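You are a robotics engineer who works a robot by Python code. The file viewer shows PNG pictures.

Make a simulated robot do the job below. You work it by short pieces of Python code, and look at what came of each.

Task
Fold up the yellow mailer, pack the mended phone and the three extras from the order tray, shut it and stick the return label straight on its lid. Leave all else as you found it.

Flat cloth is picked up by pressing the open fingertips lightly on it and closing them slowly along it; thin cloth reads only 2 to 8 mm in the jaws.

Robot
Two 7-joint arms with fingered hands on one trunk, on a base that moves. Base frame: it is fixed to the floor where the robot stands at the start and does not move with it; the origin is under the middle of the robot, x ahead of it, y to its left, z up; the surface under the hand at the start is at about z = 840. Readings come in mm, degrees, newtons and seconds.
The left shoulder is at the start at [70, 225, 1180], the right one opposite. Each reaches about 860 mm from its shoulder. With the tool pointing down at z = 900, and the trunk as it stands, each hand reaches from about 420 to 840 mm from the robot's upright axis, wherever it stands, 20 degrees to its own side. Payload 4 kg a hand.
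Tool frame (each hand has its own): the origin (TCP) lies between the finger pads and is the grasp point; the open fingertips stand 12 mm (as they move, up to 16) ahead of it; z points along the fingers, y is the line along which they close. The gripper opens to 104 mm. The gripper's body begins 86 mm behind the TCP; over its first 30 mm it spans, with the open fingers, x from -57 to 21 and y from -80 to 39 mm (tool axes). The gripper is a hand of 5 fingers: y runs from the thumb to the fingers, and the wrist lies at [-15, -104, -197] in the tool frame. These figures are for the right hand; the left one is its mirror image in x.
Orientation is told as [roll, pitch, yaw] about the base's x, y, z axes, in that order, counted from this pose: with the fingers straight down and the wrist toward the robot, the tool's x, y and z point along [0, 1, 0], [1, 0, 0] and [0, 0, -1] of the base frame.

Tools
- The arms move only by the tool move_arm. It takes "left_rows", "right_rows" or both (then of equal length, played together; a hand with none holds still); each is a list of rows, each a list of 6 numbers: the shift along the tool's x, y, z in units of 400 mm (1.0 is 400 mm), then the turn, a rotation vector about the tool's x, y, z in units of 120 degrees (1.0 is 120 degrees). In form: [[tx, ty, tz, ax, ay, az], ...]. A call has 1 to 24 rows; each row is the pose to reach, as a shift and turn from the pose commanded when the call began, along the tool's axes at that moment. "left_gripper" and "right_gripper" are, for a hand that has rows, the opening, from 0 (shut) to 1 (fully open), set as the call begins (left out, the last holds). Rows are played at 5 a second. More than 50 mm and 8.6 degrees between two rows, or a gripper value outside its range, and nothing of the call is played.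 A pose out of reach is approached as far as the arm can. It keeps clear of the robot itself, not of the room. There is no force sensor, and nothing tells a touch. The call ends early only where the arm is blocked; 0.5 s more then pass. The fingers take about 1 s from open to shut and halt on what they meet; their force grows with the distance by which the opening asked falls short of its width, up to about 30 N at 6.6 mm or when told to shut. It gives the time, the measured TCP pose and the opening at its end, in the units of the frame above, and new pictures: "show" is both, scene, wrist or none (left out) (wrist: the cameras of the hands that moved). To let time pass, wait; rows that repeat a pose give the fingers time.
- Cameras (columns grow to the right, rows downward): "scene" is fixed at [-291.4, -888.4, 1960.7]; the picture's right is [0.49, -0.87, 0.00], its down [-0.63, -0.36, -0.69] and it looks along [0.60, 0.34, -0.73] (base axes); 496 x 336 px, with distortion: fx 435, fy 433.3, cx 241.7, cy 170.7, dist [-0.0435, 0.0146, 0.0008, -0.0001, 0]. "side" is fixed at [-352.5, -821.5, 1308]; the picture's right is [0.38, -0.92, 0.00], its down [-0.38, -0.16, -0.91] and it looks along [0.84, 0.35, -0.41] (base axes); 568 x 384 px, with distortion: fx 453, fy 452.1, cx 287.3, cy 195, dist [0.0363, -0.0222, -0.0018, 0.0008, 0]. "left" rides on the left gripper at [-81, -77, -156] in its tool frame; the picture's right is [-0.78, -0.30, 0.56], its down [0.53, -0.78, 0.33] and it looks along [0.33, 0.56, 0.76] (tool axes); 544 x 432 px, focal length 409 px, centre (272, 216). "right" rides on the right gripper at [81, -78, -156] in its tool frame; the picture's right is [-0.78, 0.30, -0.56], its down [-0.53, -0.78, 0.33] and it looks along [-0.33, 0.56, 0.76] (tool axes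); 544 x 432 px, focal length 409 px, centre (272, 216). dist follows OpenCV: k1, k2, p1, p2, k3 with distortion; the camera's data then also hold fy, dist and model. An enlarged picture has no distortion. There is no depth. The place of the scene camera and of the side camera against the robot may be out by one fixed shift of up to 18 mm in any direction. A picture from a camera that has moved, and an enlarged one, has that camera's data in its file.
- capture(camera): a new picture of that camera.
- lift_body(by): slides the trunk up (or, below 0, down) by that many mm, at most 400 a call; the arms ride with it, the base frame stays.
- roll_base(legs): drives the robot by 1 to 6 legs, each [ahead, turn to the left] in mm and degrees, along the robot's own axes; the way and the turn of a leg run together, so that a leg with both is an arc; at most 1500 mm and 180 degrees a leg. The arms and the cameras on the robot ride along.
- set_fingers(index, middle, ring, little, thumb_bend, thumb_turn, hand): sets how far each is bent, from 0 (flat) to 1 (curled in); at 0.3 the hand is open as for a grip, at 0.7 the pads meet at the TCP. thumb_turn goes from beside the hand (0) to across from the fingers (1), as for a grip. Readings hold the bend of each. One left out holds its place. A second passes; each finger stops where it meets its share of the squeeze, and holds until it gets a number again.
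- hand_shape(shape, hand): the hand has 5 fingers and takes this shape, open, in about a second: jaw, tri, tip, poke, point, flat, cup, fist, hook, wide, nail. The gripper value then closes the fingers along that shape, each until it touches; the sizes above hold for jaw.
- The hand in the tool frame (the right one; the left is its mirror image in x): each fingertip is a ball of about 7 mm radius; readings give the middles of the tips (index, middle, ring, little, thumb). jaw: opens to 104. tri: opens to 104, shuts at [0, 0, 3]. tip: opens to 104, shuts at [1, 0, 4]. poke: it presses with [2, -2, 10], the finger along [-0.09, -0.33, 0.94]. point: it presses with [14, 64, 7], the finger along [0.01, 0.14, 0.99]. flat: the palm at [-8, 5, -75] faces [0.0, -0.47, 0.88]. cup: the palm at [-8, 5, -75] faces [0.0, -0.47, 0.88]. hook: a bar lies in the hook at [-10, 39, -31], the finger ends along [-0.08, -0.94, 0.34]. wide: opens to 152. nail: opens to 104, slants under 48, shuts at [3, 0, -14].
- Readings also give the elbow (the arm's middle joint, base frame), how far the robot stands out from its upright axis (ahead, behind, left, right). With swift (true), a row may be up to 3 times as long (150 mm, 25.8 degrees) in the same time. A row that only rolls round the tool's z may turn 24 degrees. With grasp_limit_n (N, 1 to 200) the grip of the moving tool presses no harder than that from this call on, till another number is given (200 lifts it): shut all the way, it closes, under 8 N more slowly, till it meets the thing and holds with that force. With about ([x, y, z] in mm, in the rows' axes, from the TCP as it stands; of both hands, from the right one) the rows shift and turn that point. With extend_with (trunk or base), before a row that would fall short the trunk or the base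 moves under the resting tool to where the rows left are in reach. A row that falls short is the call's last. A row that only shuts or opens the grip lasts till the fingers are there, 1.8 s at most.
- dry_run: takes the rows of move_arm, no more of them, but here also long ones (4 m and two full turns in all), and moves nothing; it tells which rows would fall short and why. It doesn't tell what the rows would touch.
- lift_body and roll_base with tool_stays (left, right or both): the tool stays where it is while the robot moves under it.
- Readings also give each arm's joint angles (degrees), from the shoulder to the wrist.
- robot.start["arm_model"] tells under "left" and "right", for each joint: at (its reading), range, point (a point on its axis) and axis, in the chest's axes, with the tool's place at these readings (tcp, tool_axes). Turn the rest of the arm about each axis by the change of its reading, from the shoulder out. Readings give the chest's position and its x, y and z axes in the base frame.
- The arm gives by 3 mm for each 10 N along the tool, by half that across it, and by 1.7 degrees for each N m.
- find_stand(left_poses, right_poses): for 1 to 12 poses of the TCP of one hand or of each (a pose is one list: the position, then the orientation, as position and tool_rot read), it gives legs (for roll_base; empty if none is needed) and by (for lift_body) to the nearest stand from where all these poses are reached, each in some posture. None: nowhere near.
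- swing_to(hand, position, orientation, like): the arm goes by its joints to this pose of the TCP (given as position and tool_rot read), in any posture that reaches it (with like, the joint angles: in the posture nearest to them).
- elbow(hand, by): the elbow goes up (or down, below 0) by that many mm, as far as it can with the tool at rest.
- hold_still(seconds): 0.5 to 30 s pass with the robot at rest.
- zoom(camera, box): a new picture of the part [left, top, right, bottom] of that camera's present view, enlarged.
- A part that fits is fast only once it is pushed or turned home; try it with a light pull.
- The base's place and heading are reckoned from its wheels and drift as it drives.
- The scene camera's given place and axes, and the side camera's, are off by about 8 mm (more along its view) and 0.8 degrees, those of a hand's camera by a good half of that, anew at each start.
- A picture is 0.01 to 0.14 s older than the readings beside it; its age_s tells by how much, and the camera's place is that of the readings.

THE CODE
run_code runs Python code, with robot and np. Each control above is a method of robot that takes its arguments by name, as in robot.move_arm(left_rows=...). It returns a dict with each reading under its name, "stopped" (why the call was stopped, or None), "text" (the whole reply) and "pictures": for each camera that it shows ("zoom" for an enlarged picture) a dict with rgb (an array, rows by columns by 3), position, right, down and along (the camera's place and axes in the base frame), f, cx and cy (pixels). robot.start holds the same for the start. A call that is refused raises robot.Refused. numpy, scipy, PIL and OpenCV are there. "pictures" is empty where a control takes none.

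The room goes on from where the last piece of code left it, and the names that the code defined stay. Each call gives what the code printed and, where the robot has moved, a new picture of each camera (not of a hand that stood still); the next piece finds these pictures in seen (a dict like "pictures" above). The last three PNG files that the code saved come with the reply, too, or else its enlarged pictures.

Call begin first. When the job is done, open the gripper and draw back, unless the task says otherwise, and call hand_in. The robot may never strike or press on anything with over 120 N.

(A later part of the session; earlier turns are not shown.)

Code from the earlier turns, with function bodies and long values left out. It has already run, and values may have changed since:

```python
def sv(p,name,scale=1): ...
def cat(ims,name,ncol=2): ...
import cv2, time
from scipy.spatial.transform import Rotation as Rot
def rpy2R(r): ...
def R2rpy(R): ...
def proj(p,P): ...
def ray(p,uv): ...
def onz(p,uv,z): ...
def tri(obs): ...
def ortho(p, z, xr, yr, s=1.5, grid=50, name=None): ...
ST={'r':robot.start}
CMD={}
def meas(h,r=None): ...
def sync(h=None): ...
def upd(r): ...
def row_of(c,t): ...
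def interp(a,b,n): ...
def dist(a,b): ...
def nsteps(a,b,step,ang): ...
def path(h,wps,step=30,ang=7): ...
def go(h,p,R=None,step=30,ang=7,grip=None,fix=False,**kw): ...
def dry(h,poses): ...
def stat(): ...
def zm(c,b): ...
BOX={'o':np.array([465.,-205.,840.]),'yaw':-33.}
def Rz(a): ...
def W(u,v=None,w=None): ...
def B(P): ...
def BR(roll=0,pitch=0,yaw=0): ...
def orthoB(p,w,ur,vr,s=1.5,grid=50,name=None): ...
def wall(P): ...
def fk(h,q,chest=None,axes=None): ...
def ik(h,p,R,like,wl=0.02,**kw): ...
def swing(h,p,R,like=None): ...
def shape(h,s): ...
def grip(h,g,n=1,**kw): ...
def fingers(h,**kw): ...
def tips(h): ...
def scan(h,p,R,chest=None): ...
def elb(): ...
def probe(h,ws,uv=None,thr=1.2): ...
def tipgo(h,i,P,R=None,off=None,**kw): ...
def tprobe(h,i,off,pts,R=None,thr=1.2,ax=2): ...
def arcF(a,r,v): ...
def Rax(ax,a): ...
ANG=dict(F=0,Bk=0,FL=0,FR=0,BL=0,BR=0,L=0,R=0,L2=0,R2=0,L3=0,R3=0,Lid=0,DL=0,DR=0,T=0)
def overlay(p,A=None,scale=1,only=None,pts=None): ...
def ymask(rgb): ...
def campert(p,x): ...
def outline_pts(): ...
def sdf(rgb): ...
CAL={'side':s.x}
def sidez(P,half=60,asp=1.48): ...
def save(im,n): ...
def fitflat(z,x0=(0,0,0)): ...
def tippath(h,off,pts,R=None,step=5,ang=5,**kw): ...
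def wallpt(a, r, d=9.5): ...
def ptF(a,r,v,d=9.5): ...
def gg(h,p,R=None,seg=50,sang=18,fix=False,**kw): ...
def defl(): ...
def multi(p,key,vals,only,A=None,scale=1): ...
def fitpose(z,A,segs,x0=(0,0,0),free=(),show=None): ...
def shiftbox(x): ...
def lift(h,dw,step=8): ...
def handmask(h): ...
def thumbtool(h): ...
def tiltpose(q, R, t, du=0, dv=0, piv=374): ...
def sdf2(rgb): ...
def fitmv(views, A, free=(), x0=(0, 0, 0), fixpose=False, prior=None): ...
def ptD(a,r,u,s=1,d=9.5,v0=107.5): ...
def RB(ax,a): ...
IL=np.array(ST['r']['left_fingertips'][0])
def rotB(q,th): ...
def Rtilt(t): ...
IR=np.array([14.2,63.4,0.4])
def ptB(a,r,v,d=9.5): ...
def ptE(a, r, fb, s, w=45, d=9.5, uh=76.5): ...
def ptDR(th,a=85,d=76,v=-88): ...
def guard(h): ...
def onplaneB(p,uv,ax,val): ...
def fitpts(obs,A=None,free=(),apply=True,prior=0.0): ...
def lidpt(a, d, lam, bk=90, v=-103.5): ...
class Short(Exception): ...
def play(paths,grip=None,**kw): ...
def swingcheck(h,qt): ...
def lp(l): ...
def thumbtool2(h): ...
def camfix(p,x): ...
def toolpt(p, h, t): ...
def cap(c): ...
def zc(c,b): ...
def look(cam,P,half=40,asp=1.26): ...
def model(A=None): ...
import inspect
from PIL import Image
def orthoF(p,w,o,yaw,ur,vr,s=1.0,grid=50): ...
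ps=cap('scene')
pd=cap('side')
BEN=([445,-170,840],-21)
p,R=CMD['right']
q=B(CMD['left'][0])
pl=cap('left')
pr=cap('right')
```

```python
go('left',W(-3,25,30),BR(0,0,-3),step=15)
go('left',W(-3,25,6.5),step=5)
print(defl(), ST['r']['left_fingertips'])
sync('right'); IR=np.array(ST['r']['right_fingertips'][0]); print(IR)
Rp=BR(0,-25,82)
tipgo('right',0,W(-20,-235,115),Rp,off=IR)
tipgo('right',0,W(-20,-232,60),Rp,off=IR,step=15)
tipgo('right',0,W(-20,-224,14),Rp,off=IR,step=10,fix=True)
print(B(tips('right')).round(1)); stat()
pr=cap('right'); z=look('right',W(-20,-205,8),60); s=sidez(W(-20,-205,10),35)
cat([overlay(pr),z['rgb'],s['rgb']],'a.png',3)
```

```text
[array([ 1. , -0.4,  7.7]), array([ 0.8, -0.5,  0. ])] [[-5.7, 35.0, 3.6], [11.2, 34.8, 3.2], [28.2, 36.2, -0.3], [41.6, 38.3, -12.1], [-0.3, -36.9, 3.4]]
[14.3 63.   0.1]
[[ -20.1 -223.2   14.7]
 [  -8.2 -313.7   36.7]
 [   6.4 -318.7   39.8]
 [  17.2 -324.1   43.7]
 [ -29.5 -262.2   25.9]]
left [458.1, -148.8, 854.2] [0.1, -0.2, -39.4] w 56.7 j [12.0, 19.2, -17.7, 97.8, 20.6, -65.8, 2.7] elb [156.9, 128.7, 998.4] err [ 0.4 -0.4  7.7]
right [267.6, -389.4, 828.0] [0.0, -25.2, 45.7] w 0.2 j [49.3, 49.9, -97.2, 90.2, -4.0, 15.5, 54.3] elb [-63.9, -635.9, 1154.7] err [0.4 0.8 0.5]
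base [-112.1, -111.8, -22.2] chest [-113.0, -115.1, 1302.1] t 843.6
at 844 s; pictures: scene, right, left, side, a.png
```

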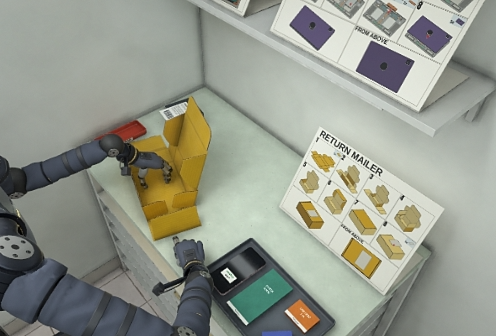

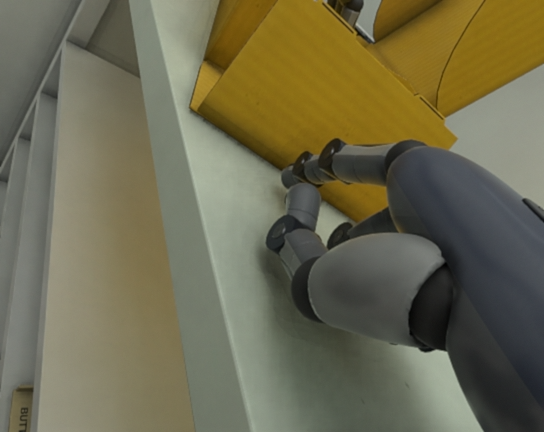

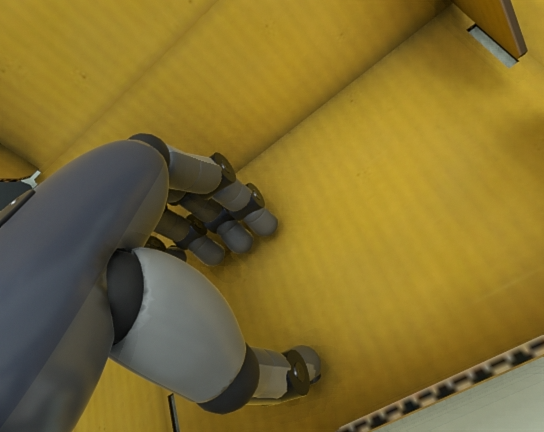

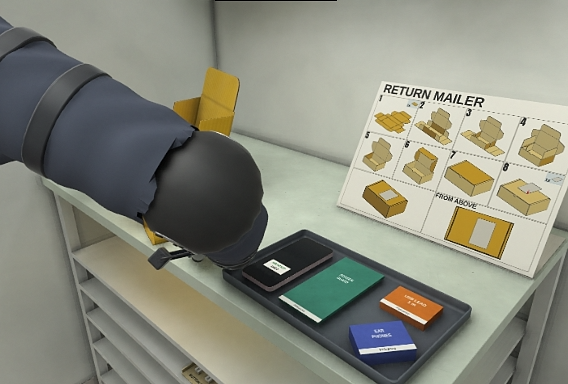

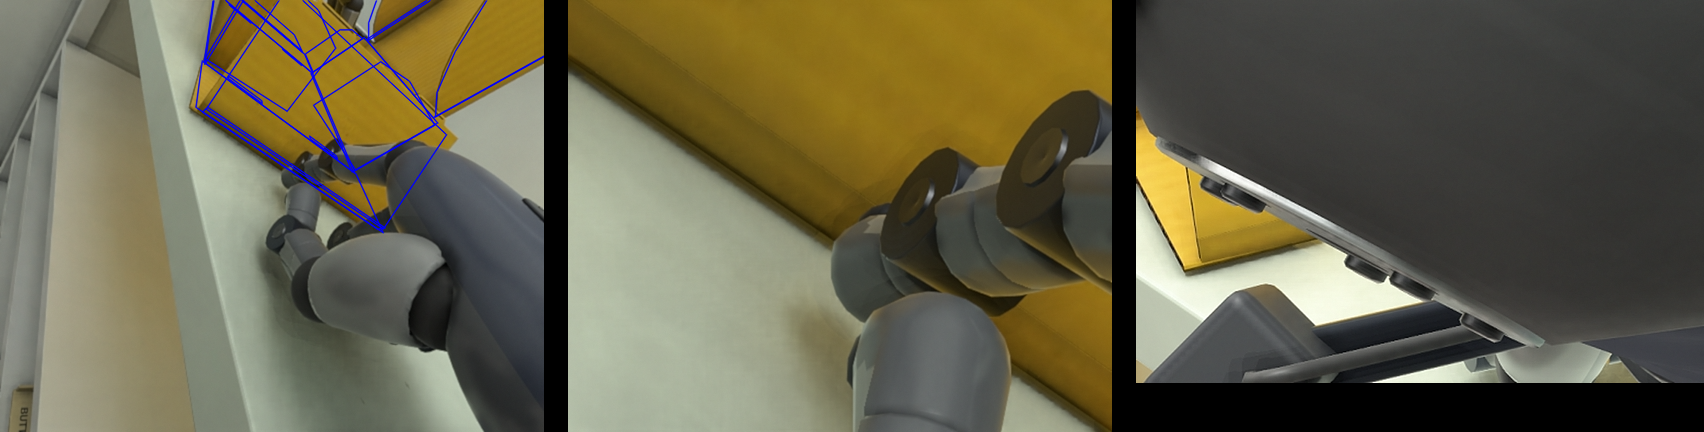

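```python
Rp=BR(0,-15,82)
tipgo('right',0,W(-15,-220,12),Rp,off=IR,step=10)
tipgo('right',0,W(-15,-216,8),Rp,off=IR,step=5,fix=True)
print(B(tips('right')[0]).round(1),ST['r']['right_fingertips'][0])
for v in (-210,-207,-204.5):
    tipgo('right',0,W(-15,v,8),Rp,off=IR,step=3)
    print(v,B(tips('right')[0]).round(1),ST['r']['right_fingertips'][0],defl())
pr=cap('right'); z=look('right',W(-20,-205,8),60)
cat([overlay(pr),z['rgb']],'a.png',2)
```

```text
[ -15.2 -215.6   10.8] [14.3, 63.0, 0.1]
-210 [ -14.3 -208.     9.5] [14.3, 63.0, 0.1] [array([ 1.9, -1.1,  8.1]), array([0.6, 2. , 1.4])]
-207 [ -16.5 -206.4    9.3] [14.3, 63.0, 0.1] [array([ 1.7, -1.5,  7.9]), array([-1.6,  0.7,  1.2])]
-204.5 [ -14.1 -205.4   10.5] [12.6, 61.8, 0.2] [array([ 0.7, -1.4,  9.3]), array([-0.7,  0.5,  2.7])]
at 848 s; pictures: scene, right, side, a.png
```

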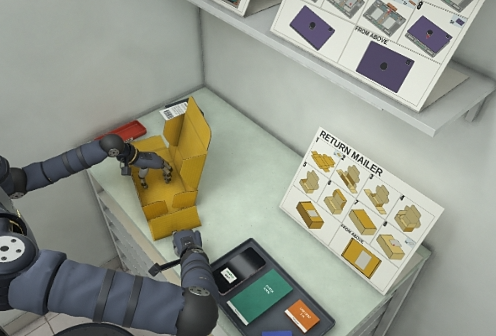

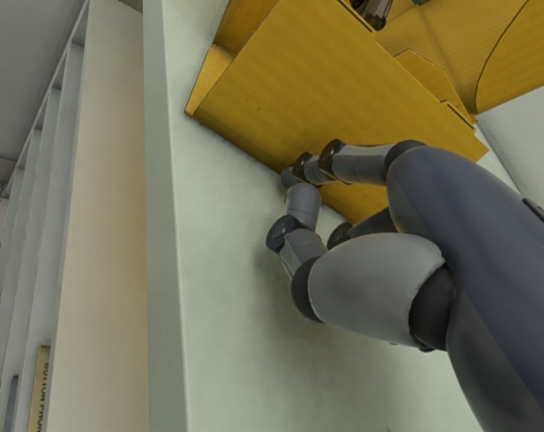

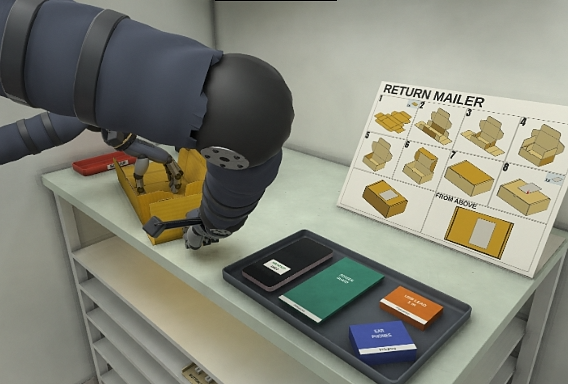

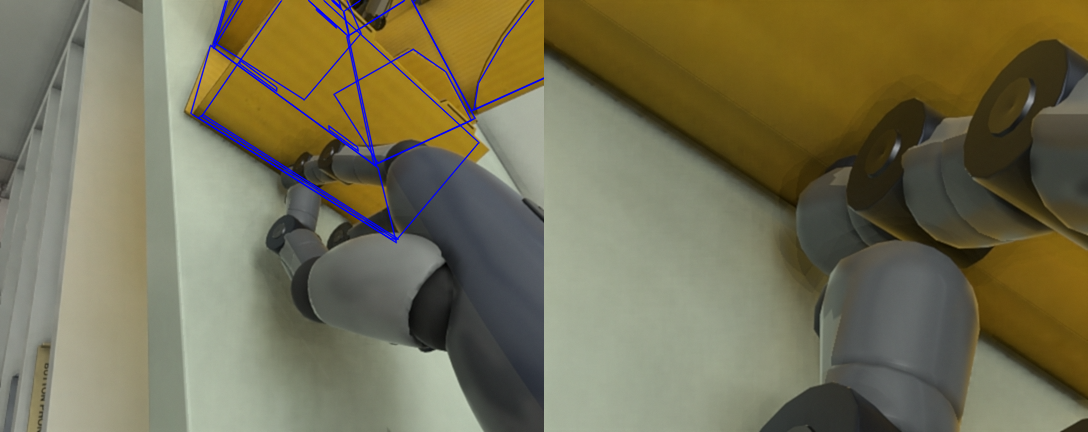

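```python
def arcR(a,rad=77,s=-1,u=-15,bo=7,lag=0):
    # ball beside the rolled edge of a side wall at angle a
    t=np.radians(a+4); return (u,s*(119+rad*np.cos(t)+bo),2+rad*np.sin(t)-lag)
print([np.round(arcR(a),1) for a in (0,10,20,40,60,85)])
tipgo('right',0,W(-15,-203,8),Rp,off=IR,step=3)
print(ST['r']['right_fingertips'][0])
ims=[]
for a in (8,20):
    tippath('right',IR,[arcR(a-4),arcR(a)],Rp,step=4)
    print(a,B(tips('right')[0]).round(1),ST['r']['right_fingertips'][0],defl())
    ims+=[overlay(cap('right'),{'R':a}),sidez(W(-50,-180,30),45)['rgb']]
cat(ims,'a.png',2)
```

```text
[array([ -15. , -202.8,    7.4]), array([ -15. , -200.7,   20.6]), array([ -15. , -196.3,   33.3]), array([ -15. , -181.4,   55.5]), array([ -15. , -159.8,   71.2]), array([ -15. , -127.3,   79. ])]
[14.5, 61.3, 0.6]
8 [ -15.2 -203.6   19.5] [14.5, 61.3, 0.6] [array([ 0.7, -1.4,  9.1]), array([ 0.3, -0.8,  2.4])]
20 [ -15.5 -195.3   37.8] [13.6, 63.3, -1.6] [array([ 0.6, -1.2,  9.1]), array([-1. ,  1.3,  2.7])]
at 851 s; pictures: scene, right, side, a.png
```

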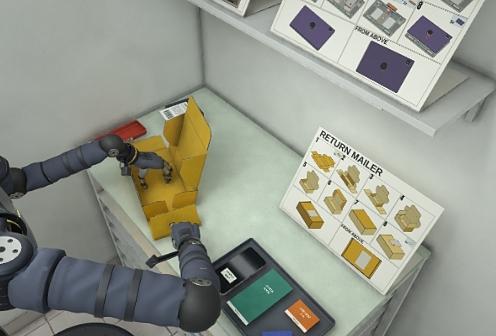

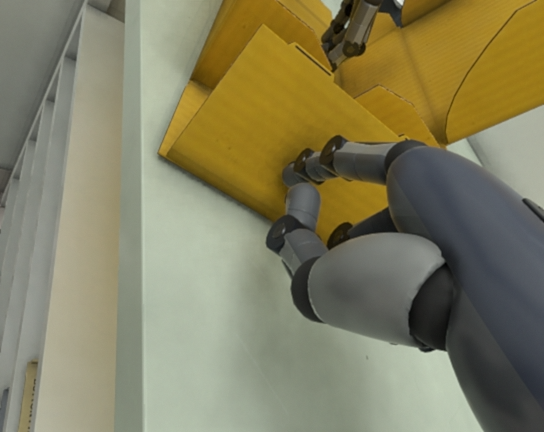

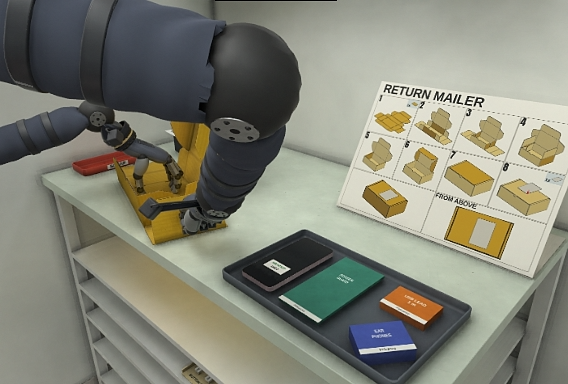

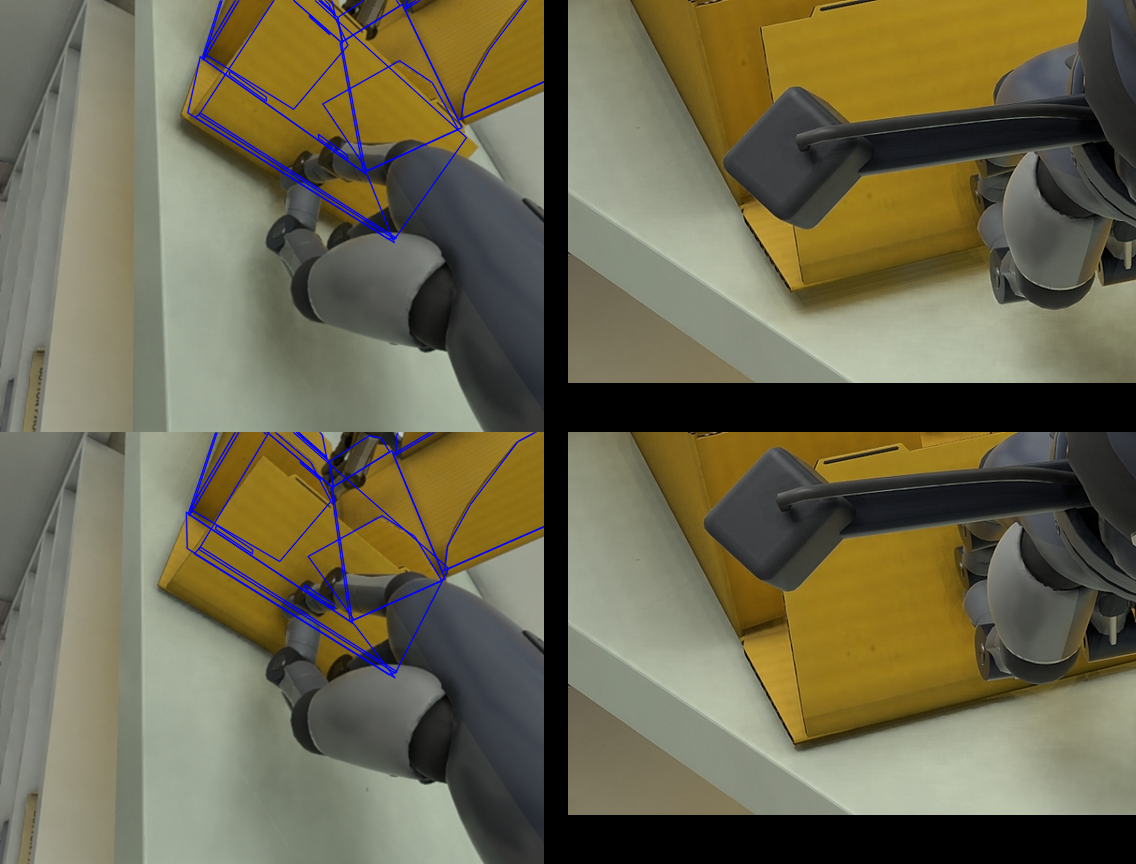

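```python
tippath('right',IR,[(-15,-208,32),(-15,-214,12),(-15,-213,6)],Rp,step=6)
print(B(tips('right')[0]).round(1),ST['r']['right_fingertips'][0],defl())
for v in (-206,-202,-198):
    tipgo('right',0,W(-15,v,6),Rp,off=IR,step=3)
    print(v,B(tips('right')[0]).round(1),ST['r']['right_fingertips'][0],defl())
ims=[overlay(cap('right'),{'R':0}),sidez(W(-50,-180,30),45)['rgb']]
for a in (8,):
    tippath('right',IR,[arcR(a-4,72),arcR(a,72)],Rp,step=4)
    print(a,B(tips('right')[0]).round(1),ST['r']['right_fingertips'][0],defl())
    ims+=[overlay(cap('right'),{'R':a}),sidez(W(-50,-180,30),45)['rgb']]
cat(ims,'a.png',2)
```

```text
[ -14.  -213.9    7.9] [14.3, 62.0, -0.1] [array([2. , 0.1, 7.6]), array([1.1, 0.1, 2. ])]
-206 [ -14.7 -205.9    8.6] [14.3, 62.0, -0.1] [array([2. , 0.1, 8.1]), array([0.6, 1.1, 2.6])]
-202 [ -14.  -204.7    6.3] [13.3, 60.7, 0.2] [array([ 1.7, -0.2,  8. ]), array([ 0.4, -0.4,  1. ])]
-198 [ -14.9 -203.6    8.5] [13.7, 58.9, 1.0] [array([1.3, 0.1, 8.2]), array([ 0. , -1.7,  4.1])]
8 [ -13.9 -199.    19. ] [14.0, 63.9, 0.2] [array([1.7, 0.3, 7.5]), array([ 0.6, -3.4,  1.7])]
at 858 s; pictures: scene, right, side, a.png
```

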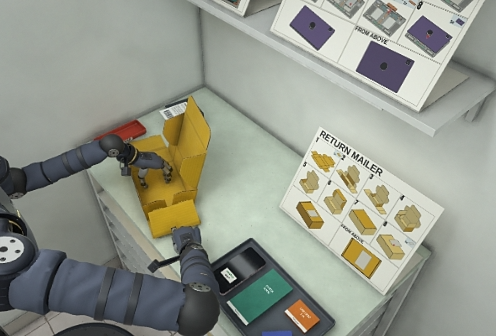

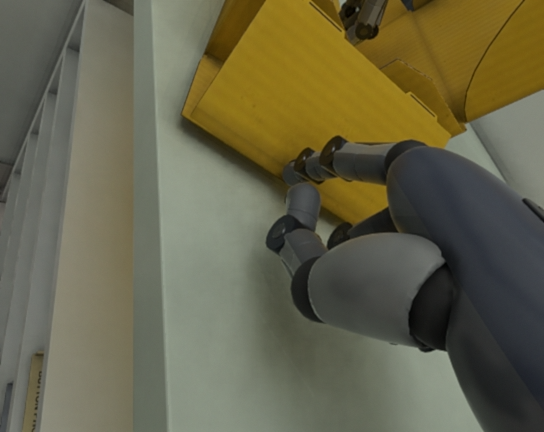

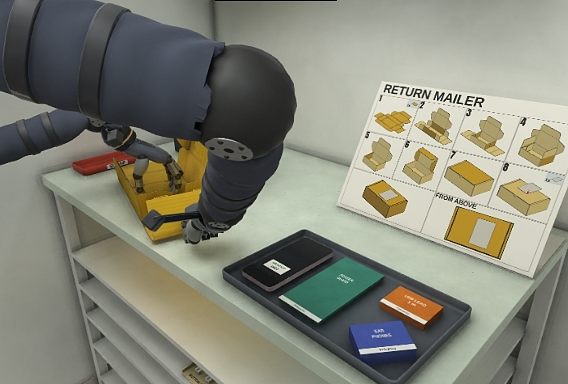

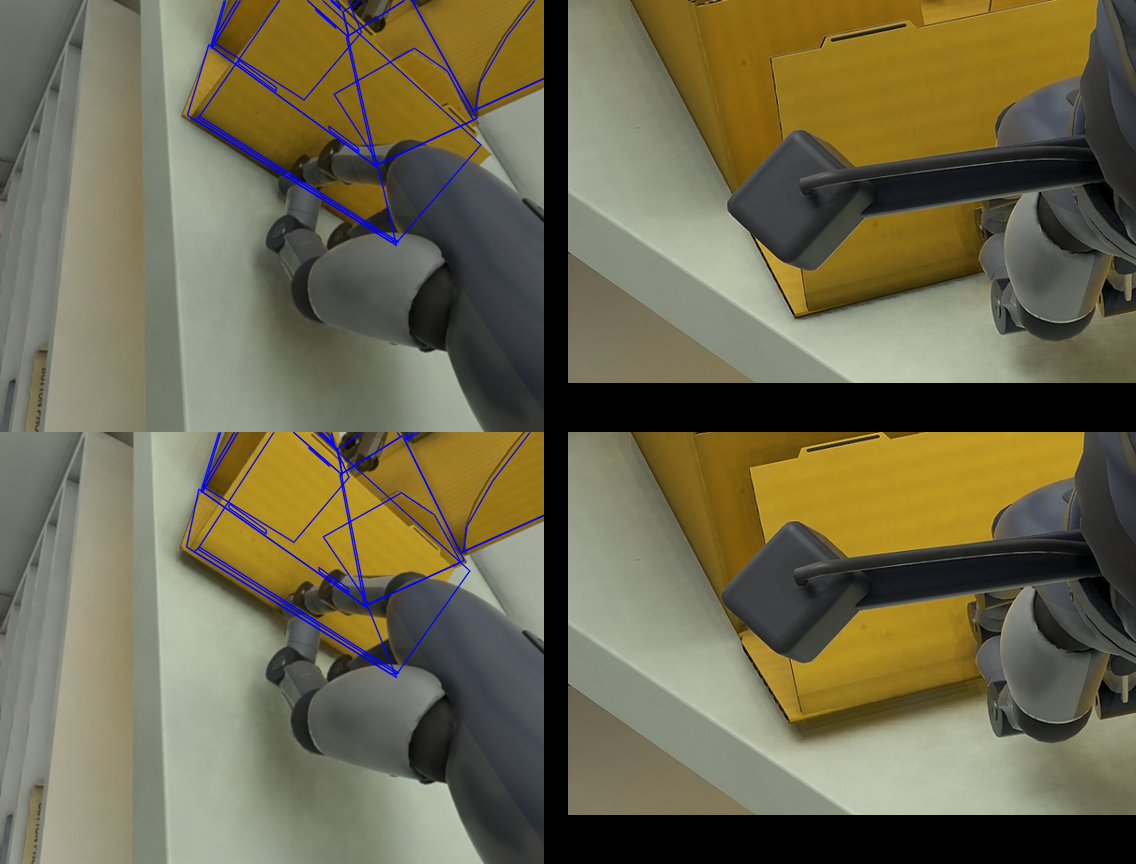

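```python
tippath('right',IR,[(-15,-216,22),(-15,-230,60)],Rp,step=10)
sync('right'); lift('right',25,15)
r=shape('right','flat'); r=upd(robot.hold_still(seconds=1)); print(r['right_fingertips'],r['right_bend'])
pr=cap('right')
Image.fromarray(multi(pr,'RH',[105,115,125],['R3','R'],A={'R':1},scale=1.5)).save('a.png')
print(B(tips('right')).round())
```

```text
[[12.0, 96.5, -24.2], [-11.8, 106.1, -19.6], [-33.3, 97.4, -23.8], [-55.2, 75.0, -35.5], [40.4, 55.4, -47.1]] [0.0, 0.0, 0.0, 0.0, 0.7, 0.0]
[[ -11. -206.  119.]
 [  14. -199.  117.]
 [  34. -212.  119.]
 [  53. -239.  125.]
 [ -45. -248.  131.]]
at 862 s; pictures: scene, right, side, a.png
```

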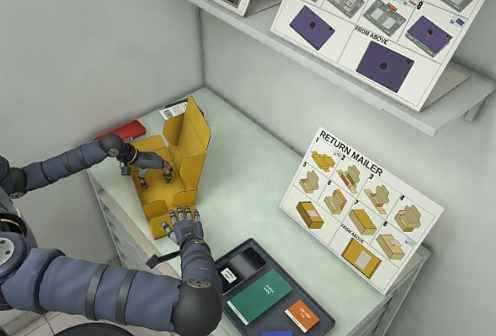

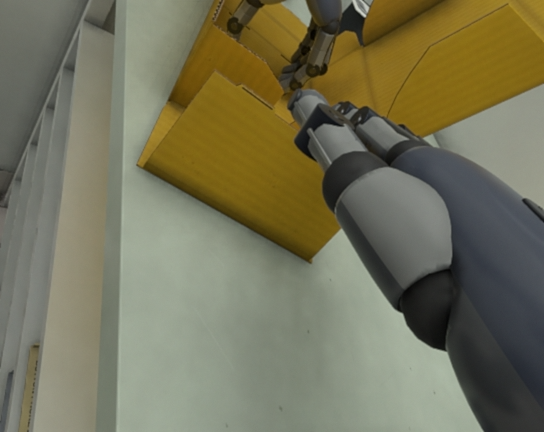

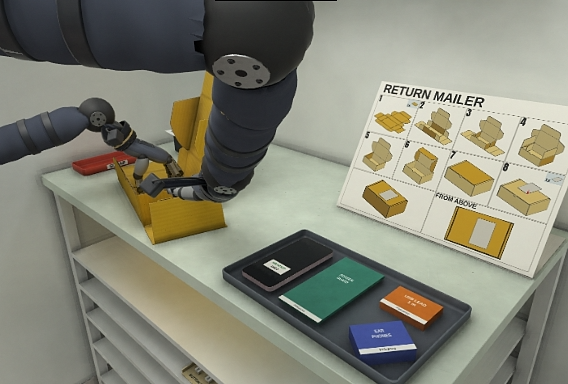

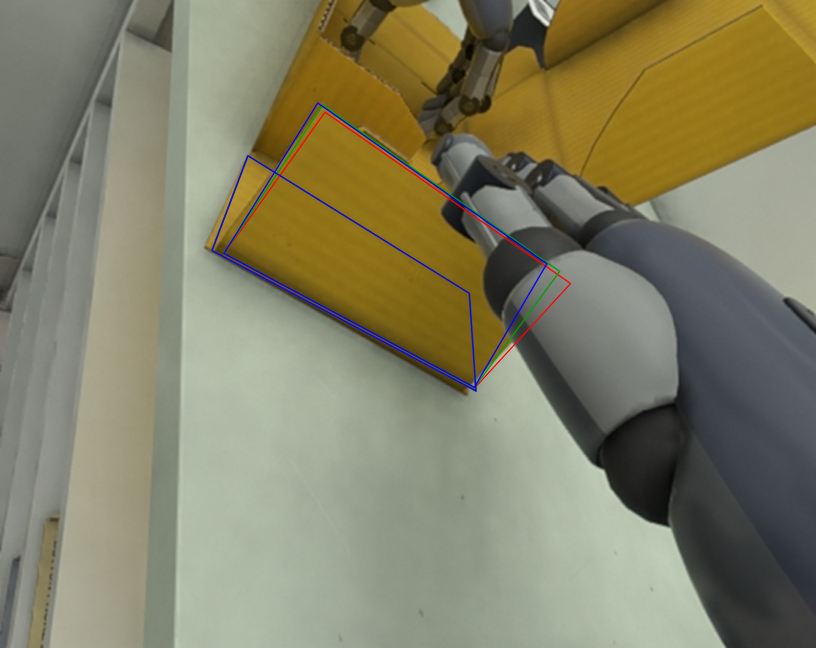

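```python
MR=np.array(ST['r']['right_fingertips'][1]); Rf=BR(0,-9,78)
tipgo('right',1,W(-25,-232,100),Rf,off=MR)
tipgo('right',1,W(-25,-228,30),Rf,off=MR,step=15)
tipgo('right',1,W(-25,-222,9),Rf,off=MR,step=8,fix=True)
print(B(tips('right')).round(1))
sync('left'); go('left',W(-3,25,40),BR(0,0,0),step=10); go('left',W(-8,28,105),step=20); go('left',W(-80,30,105),step=25); go('left',W(-80,30,58),step=15,fix=True)
pl=cap('left'); pr=cap('right'); cat([overlay(pl),overlay(pr),sidez(W(-50,-120,30),70)['rgb']],'a.png',3); stat()
```

```text
[[ -50.2 -227.    12.4]
 [ -24.8 -221.9    9.5]
 [  -5.7 -235.4   12.3]
 [  11.5 -262.7   21.9]
 [ -87.2 -264.4   28.3]]
left [397.3, -97.4, 898.5] [0.2, 0.0, -36.2] w 57.1 j [0.3, 23.4, -11.7, 118.6, 19.4, -75.4, 8.1] elb [104.9, 174.7, 999.1] err [-1.2  1.5  0.5]
right [212.6, -393.9, 813.7] [-0.1, -9.1, 41.9] w 0.1 j [66.9, 50.6, -121.9, 104.0, -6.9, -5.8, 67.4] elb [-39.1, -653.1, 1204.5] err [ 2.4 -0.3  0.7]
base [-112.1, -111.8, -22.2] chest [-111.6, -116.8, 1300.9] t 871.8
at 872 s; pictures: scene, right, left, side, a.png
```

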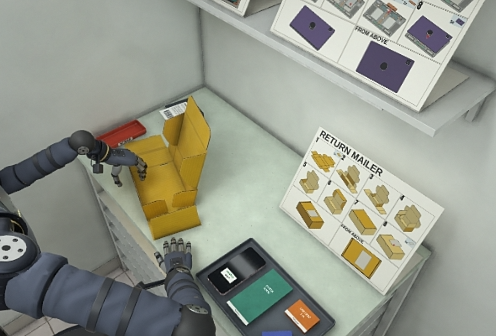

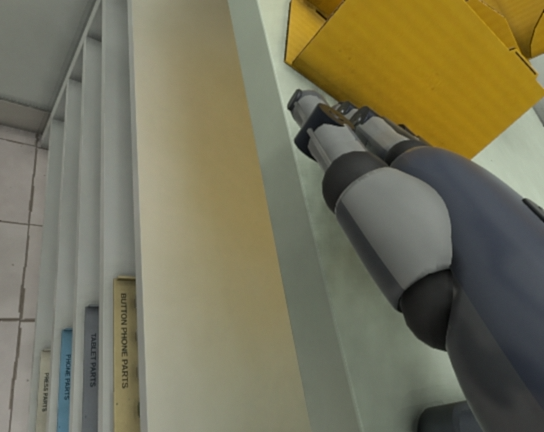

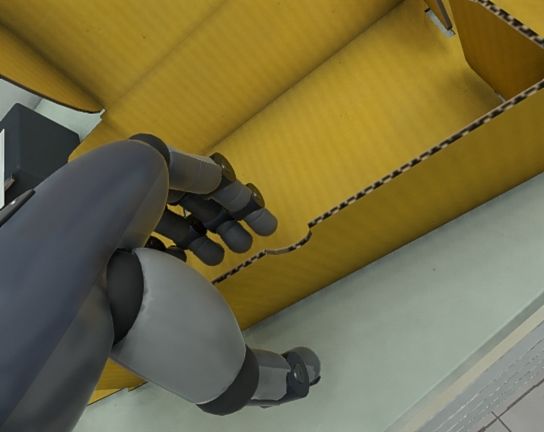

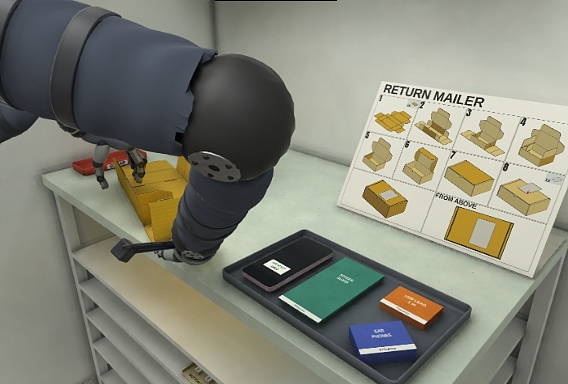

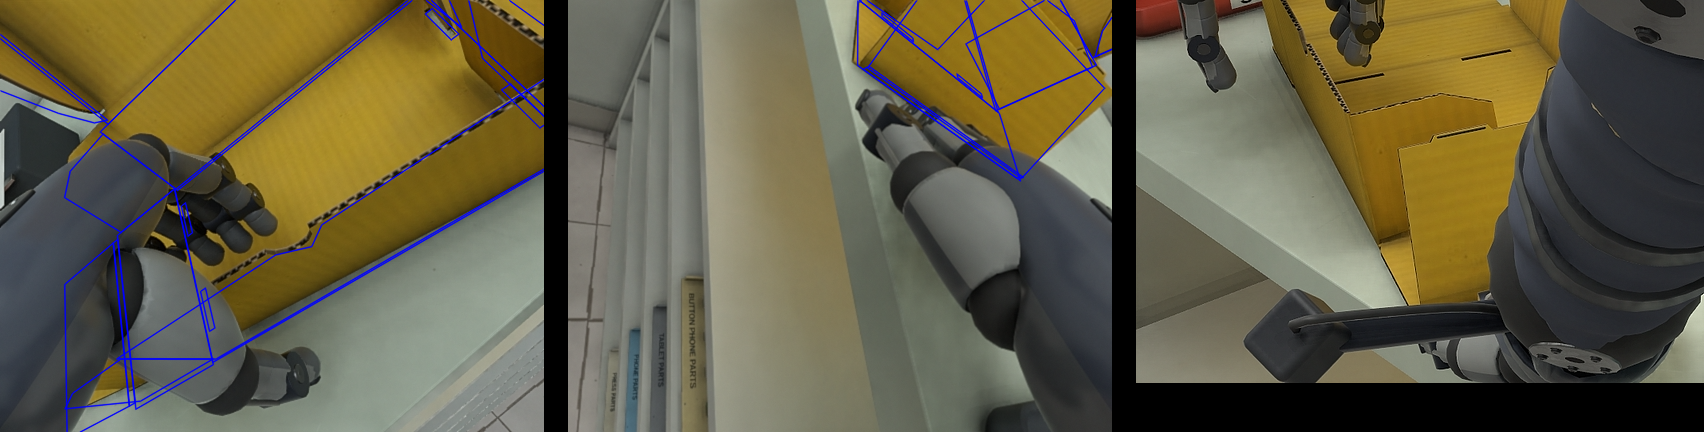

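```python
grip('left',0,n=2,grasp_limit_n=18); print(ST['r']['left_width'] if 'left_width' in ST['r'] else [k for k in ST['r'] if 'left' in k])
def about(pose,piv,axis,deg):
    Rw=Rot.from_rotvec(Rz(BOX['yaw'])@np.array(axis,float)*np.radians(deg)).as_matrix(); P=W(*piv)
    return (P+Rw@(pose[0]-P),Rw@pose[1])
L0=CMD['left']
play({'left':[about(L0,(77,0,0.5),(0,1,0),t) for t in (1.5,3,4.5,6,7.5,9)]})
print(B(CMD['left'][0]))
pr=cap('right'); cat([overlay(pr),sidez(W(-50,-120,30),70)['rgb']],'a.png',2); stat()
```

```text
['left_position', 'left_tool_rot', 'left_gripper_width', 'left_shape', 'left_bend', 'left_fingertips', 'left_joint angles', 'left_elbow', "left joints allow a turn about the tool's z of", 'trunk travel left (down, up)']
[-69.1  30.   81.9]
left [404.4, -104.7, 922.4] [0.2, 9.1, -36.0] w 0.7 j [11.0, 22.3, -14.1, 115.0, 22.5, -90.5, 9.2] elb [156.5, 150.7, 1002.6] err [-2.9  0.6  0.5]
right [212.6, -393.8, 813.6] [-0.1, -9.1, 41.9] w 0.1 j [66.9, 50.6, -121.9, 104.0, -6.9, -5.8, 67.4] elb [-39.1, -653.1, 1204.5] err [ 2.4 -0.2  0.6]
base [-112.1, -111.8, -22.2] chest [-111.5, -116.8, 1300.9] t 877.0
at 877 s; pictures: scene, left, side, a.png
```

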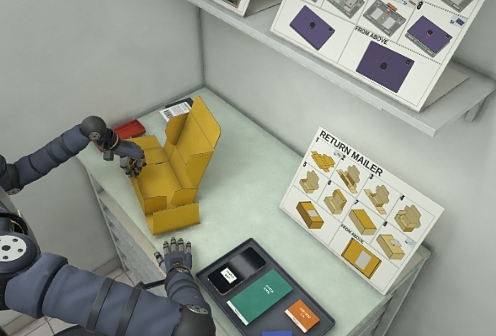

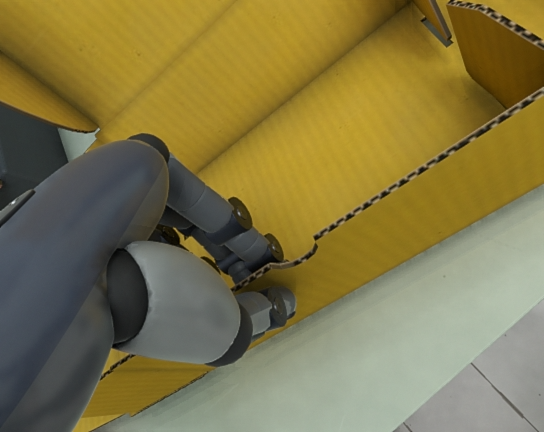

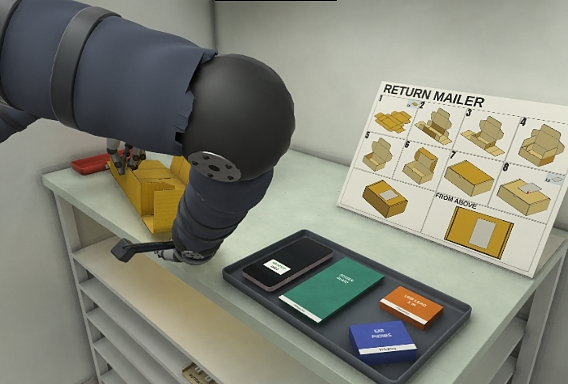

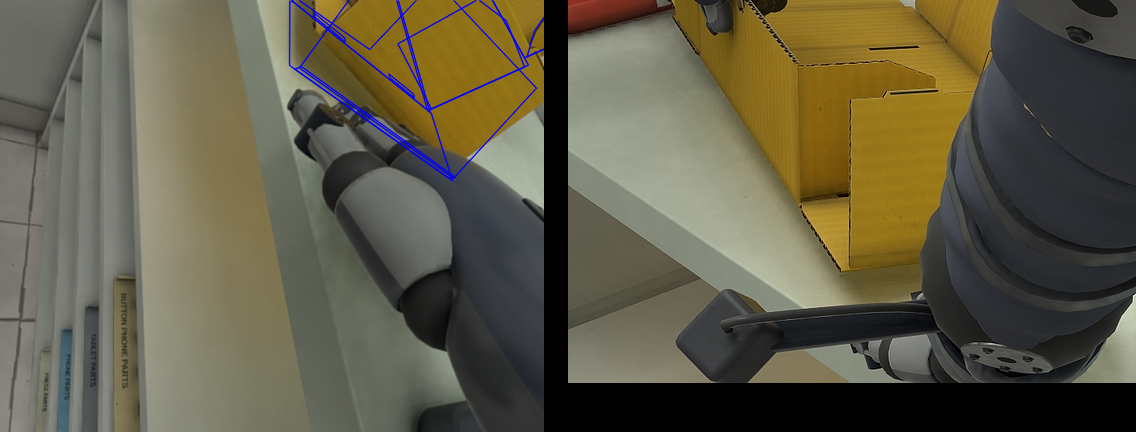

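```python
tippath('right',MR,[(-32,-205,8.5),(-34,-184,8.5)],Rf,step=6)
print(B(tips('right')).round(1),ST['r']['right_fingertips'][:3])
i1=[overlay(cap('right')),sidez(W(-50,-120,30),70)['rgb']]
play({'left':[about(L0,(77,0,0.5),(0,1,0),t) for t in (7.5,6,4.5,3,1.5,0.5)]})
i1+=[overlay(cap('right')),sidez(W(-50,-120,30),70)['rgb']]
print(B(tips('right')).round(1),ST['r']['right_fingertips'][:3])
cat(i1,'a.png',2)
```

```text
[[ -58.  -188.4   12.4]
 [ -33.8 -183.1    9.1]
 [ -13.4 -196.8   12.3]
 [   3.8 -224.    21.9]
 [ -94.9 -225.8   28.5]] [[12.0, 96.5, -24.2], [-10.5, 106.0, -19.3], [-33.3, 97.4, -23.8]]
[[ -58.5 -188.8   11. ]
 [ -34.4 -183.5    7.6]
 [ -14.  -197.3   10.7]
 [   3.2 -224.5   20.4]
 [ -95.5 -226.1   27.2]] [[12.0, 96.5, -24.2], [-10.5, 106.0, -19.3], [-33.3, 97.4, -23.8]]
at 881 s; pictures: scene, right, left, side, a.png
```

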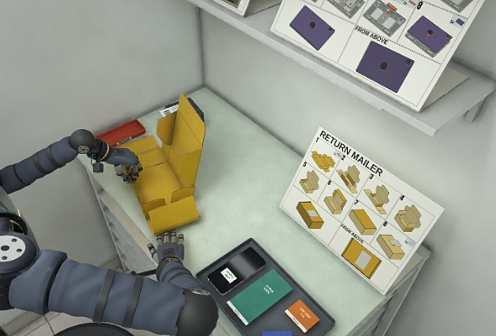

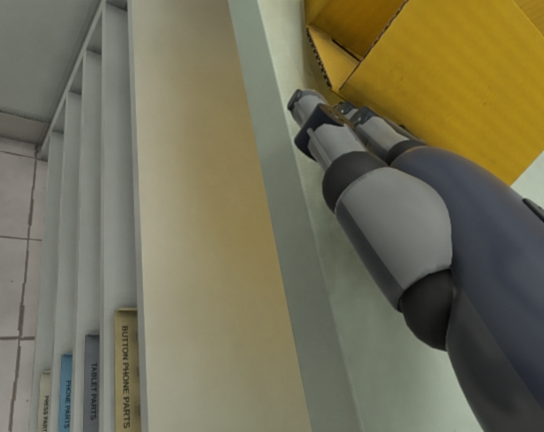

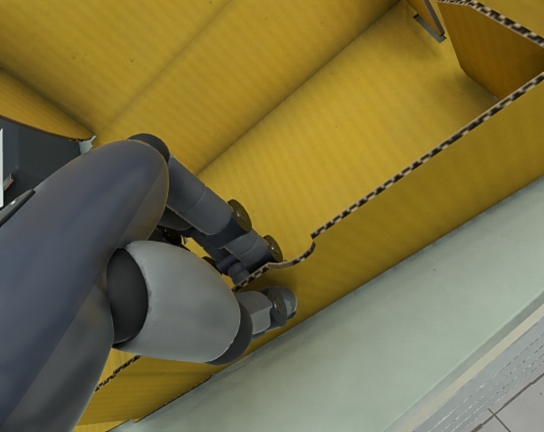

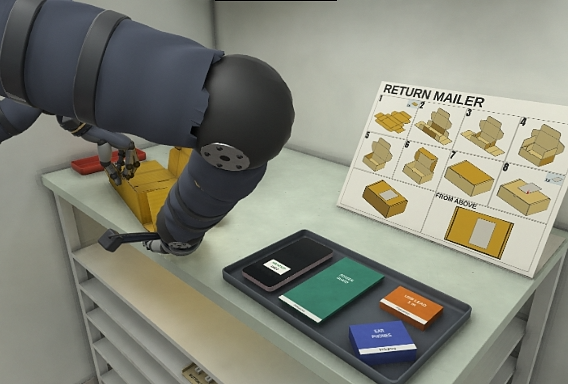

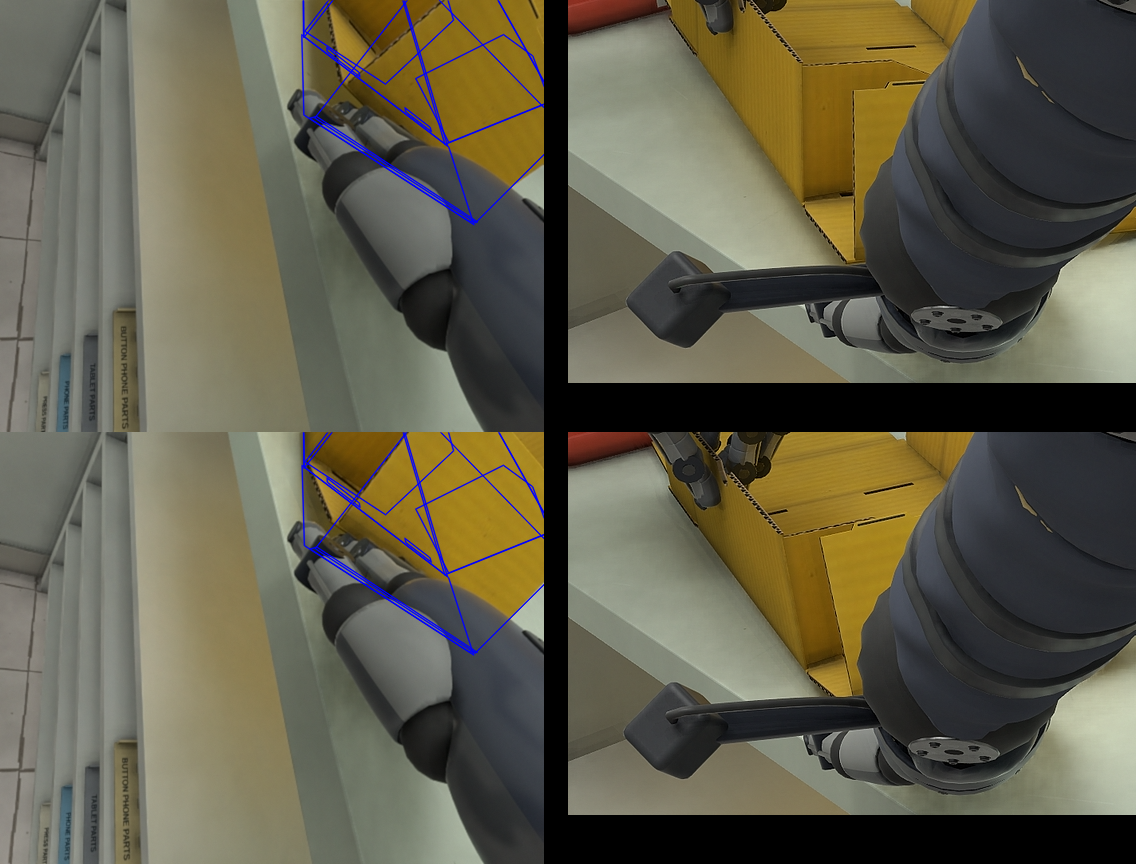

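```python
grip('left',0.55,n=3,grasp_limit_n=200)
go('left',W(-80,30,108),BR(0,0,0),step=15); go('left',W(-8,28,108),step=25)
pl0=cap('left')
go('left',W(-2,28,35),step=15); go('left',W(-2,28,6.5),step=5)
pl=cap('left'); pr=cap('right'); sc=cap('scene')
cat([overlay(pl0,{'R':16},scale=1.5),overlay(pr,{'R':16},scale=1.5)],'a.png',2); print(defl())
```

```text
[array([-0.2, -0.6,  8. ]), array([-0. , -0.2, -0.1])]
at 889 s; pictures: scene, left, side, a.png
```

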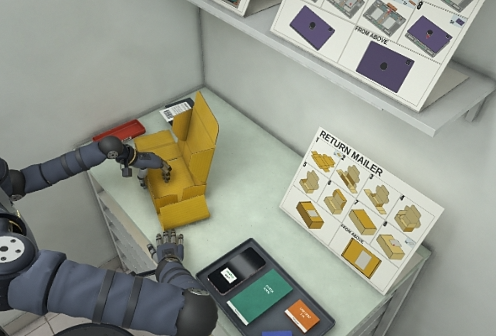

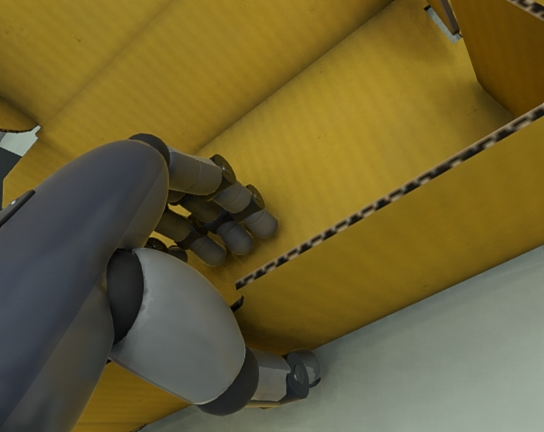

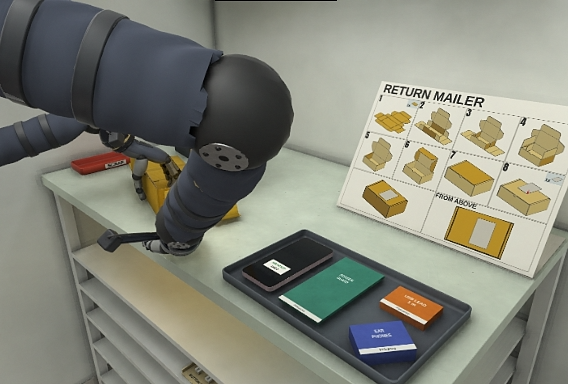

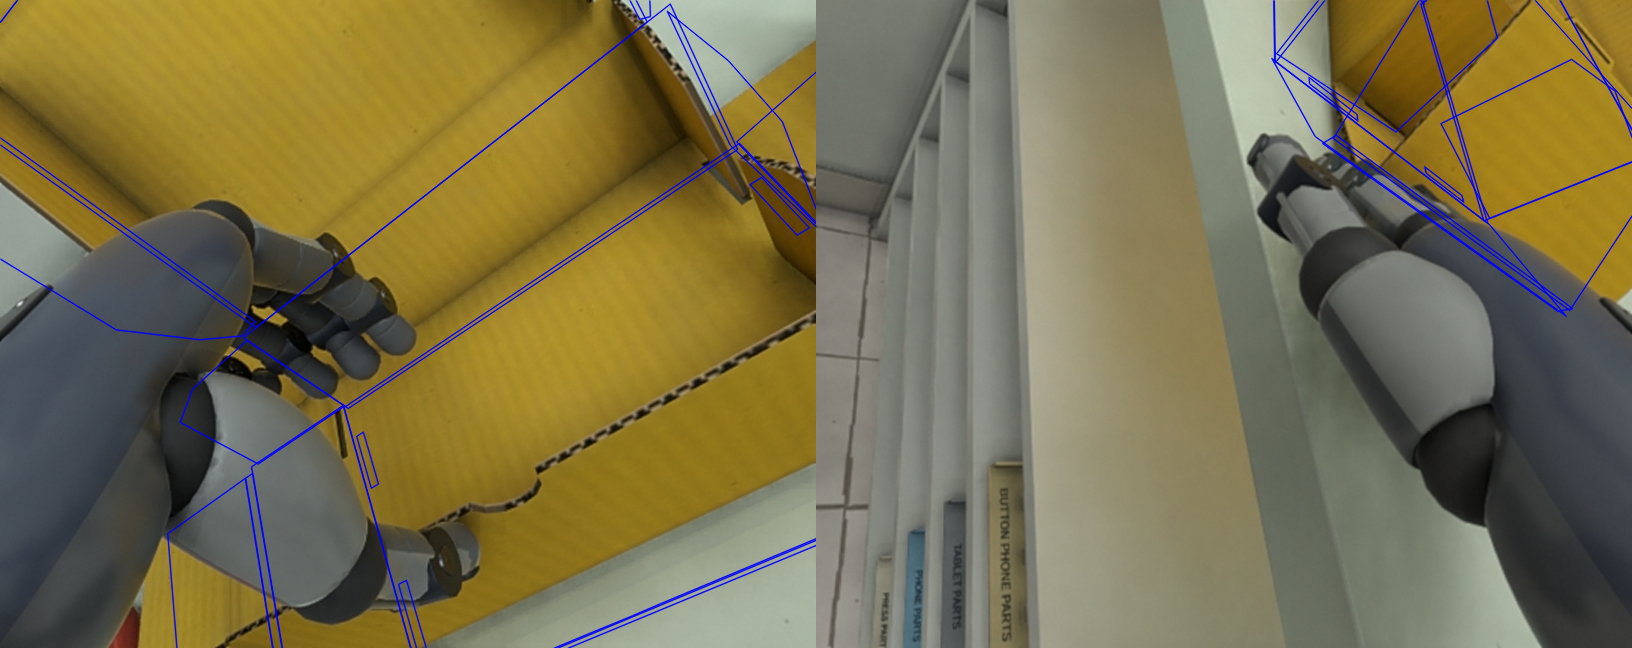

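```python
pl=cap('left'); pr=cap('right')
def gridim(p,scale=2,step=50):
    im=cv2.resize(np.asarray(p['rgb']).astype(np.uint8),None,fx=scale,fy=scale,interpolation=cv2.INTER_CUBIC)
    return im
cat([gridim(pl,1.5),gridim(pr,1.5)],'a.png')
M=model(); print({k:M[k].round(1).tolist() for k in ['base','F','Bk','slotR1','slotR-1','R','R3']})
```

```text
{'base': [[-76.5, -119.0, 3.4], [-76.5, 119.0, 3.4], [76.5, 119.0, 3.4], [76.5, -119.0, 3.4]], 'F': [[-75.0, -117.0, 2.0], [-79.9, -117.0, 79.3], [-79.9, -12.0, 79.3], [-79.2, 0.0, 67.4], [-79.9, 12.0, 79.3], [-79.9, 117.0, 79.3], [-75.0, 117.0, 2.0]], 'Bk': [[75.1, -117.0, 2.3], [97.3, -117.0, 76.6], [97.3, 117.0, 76.6], [75.1, 117.0, 2.3]], 'slotR1': [[25.0, -111.0, 3.4], [56.0, -111.0, 3.4], [56.0, -116.0, 3.4], [25.0, -116.0, 3.4]], 'slotR-1': [[-25.0, -111.0, 3.4], [-56.0, -111.0, 3.4], [-56.0, -116.0, 3.4], [-25.0, -116.0, 3.4]], 'R': [[-78.0, -119.0, 3.4], [-78.0, -196.5, 4.8], [78.0, -196.5, 4.8], [78.0, -119.0, 3.4]], 'R3': [[-73.5, -198.6, 8.1], [-71.0, -169.0, 78.1], [71.0, -169.0, 78.1], [73.5, -198.6, 8.1]]}
at 889 s; pictures: a.png
```

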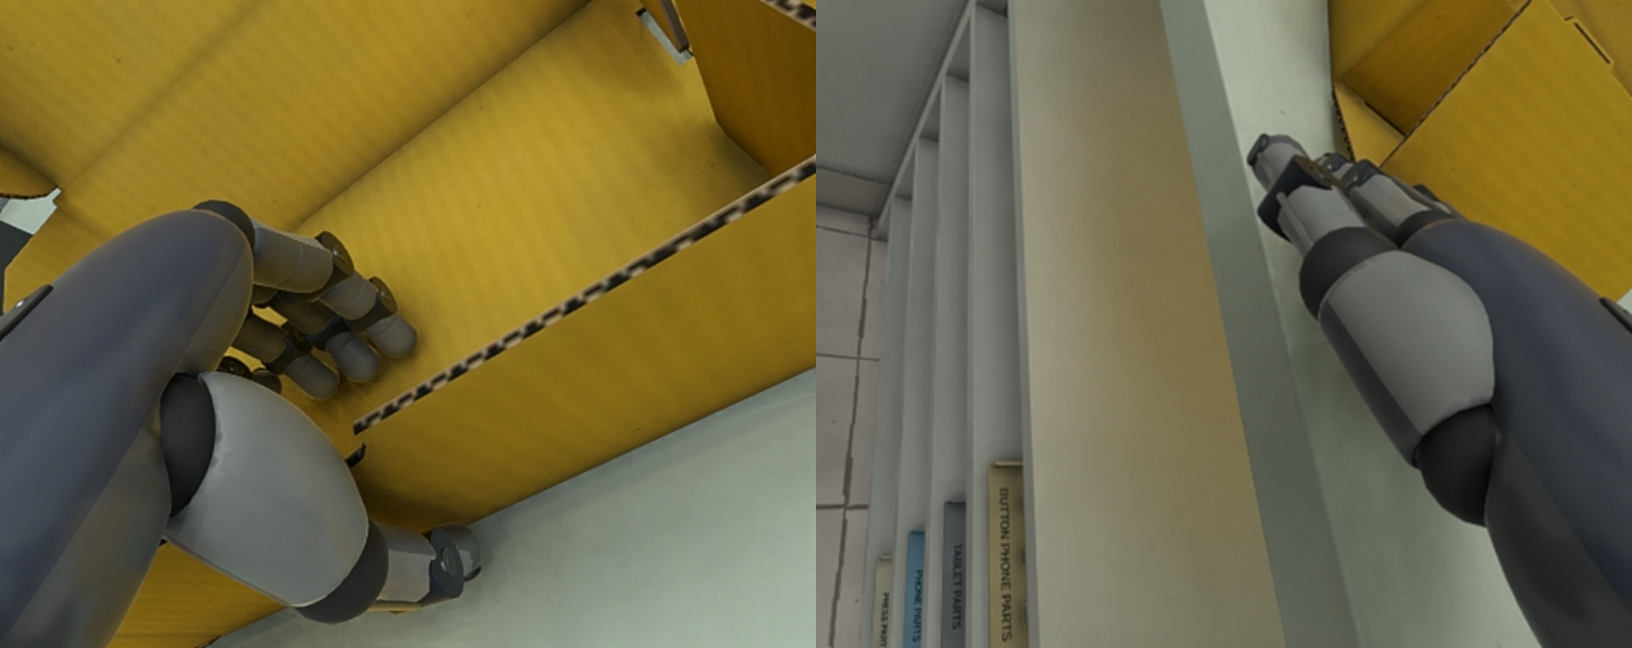

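```python
s=1.5
Bold=dict(BOX)
fitpts([(pl,(56,-111,3.4),(637/s,12/s)),(pl,(25,-111,3.4),(680/s,66/s)),(pl,('F',2),(353/s,428/s)),(pl,('Bk',2),(57/s,208/s)),(pr,(-77.5,-119,3),(518/s,84/s)),(pr,('R',1),(541/s,161/s))],A={'R':16},free=('F','Bk','R'))
print(BOX,ANG)
cat([overlay(pl,scale=1.5),overlay(pr,scale=1.5)],'a.png'); print(B(tips('right')).round(),B(tips('left')).round())
```

```text
fit [46.2 12.8 -4.3 89.1 80.6 10.3] res [[0.9, 0.5], [0.5, -0.2], [-1.8, 0.3], [-1.3, -0.4], [-0.9, -0.1], [1.0, 1.0]]
{'o': array([ 490.1, -187.3,  840. ]), 'yaw': np.float64(-40.55722484584228)} {'F': np.float64(89.09256532772298), 'Bk': np.float64(80.64482513946616), 'FL': 0, 'FR': np.float64(91.4179129592228), 'BL': 0, 'BR': np.float64(92.01136839094282), 'L': 0, 'R': np.float64(10.303994076792321), 'L2': 0, 'R2': 32, 'L3': 0, 'R3': 32, 'Lid': np.float64(-1.2163685642438233), 'DL': 97, 'DR': 92, 'T': 0, 'tilt': 0, 'roll': 0, 'dw': 0, 'piv': 1, 'RH': 112}
[[ -90. -209.   11.]
 [ -67. -203.    9.]
 [ -45. -215.   11.]
 [ -26. -240.   21.]
 [-124. -249.   27.]] [[-14.   8.  11.]
 [-15.  25.  11.]
 [-15.  40.  15.]
 [-15.  56.  27.]
 [-86.   8.  10.]]
at 889 s; pictures: a.png
```

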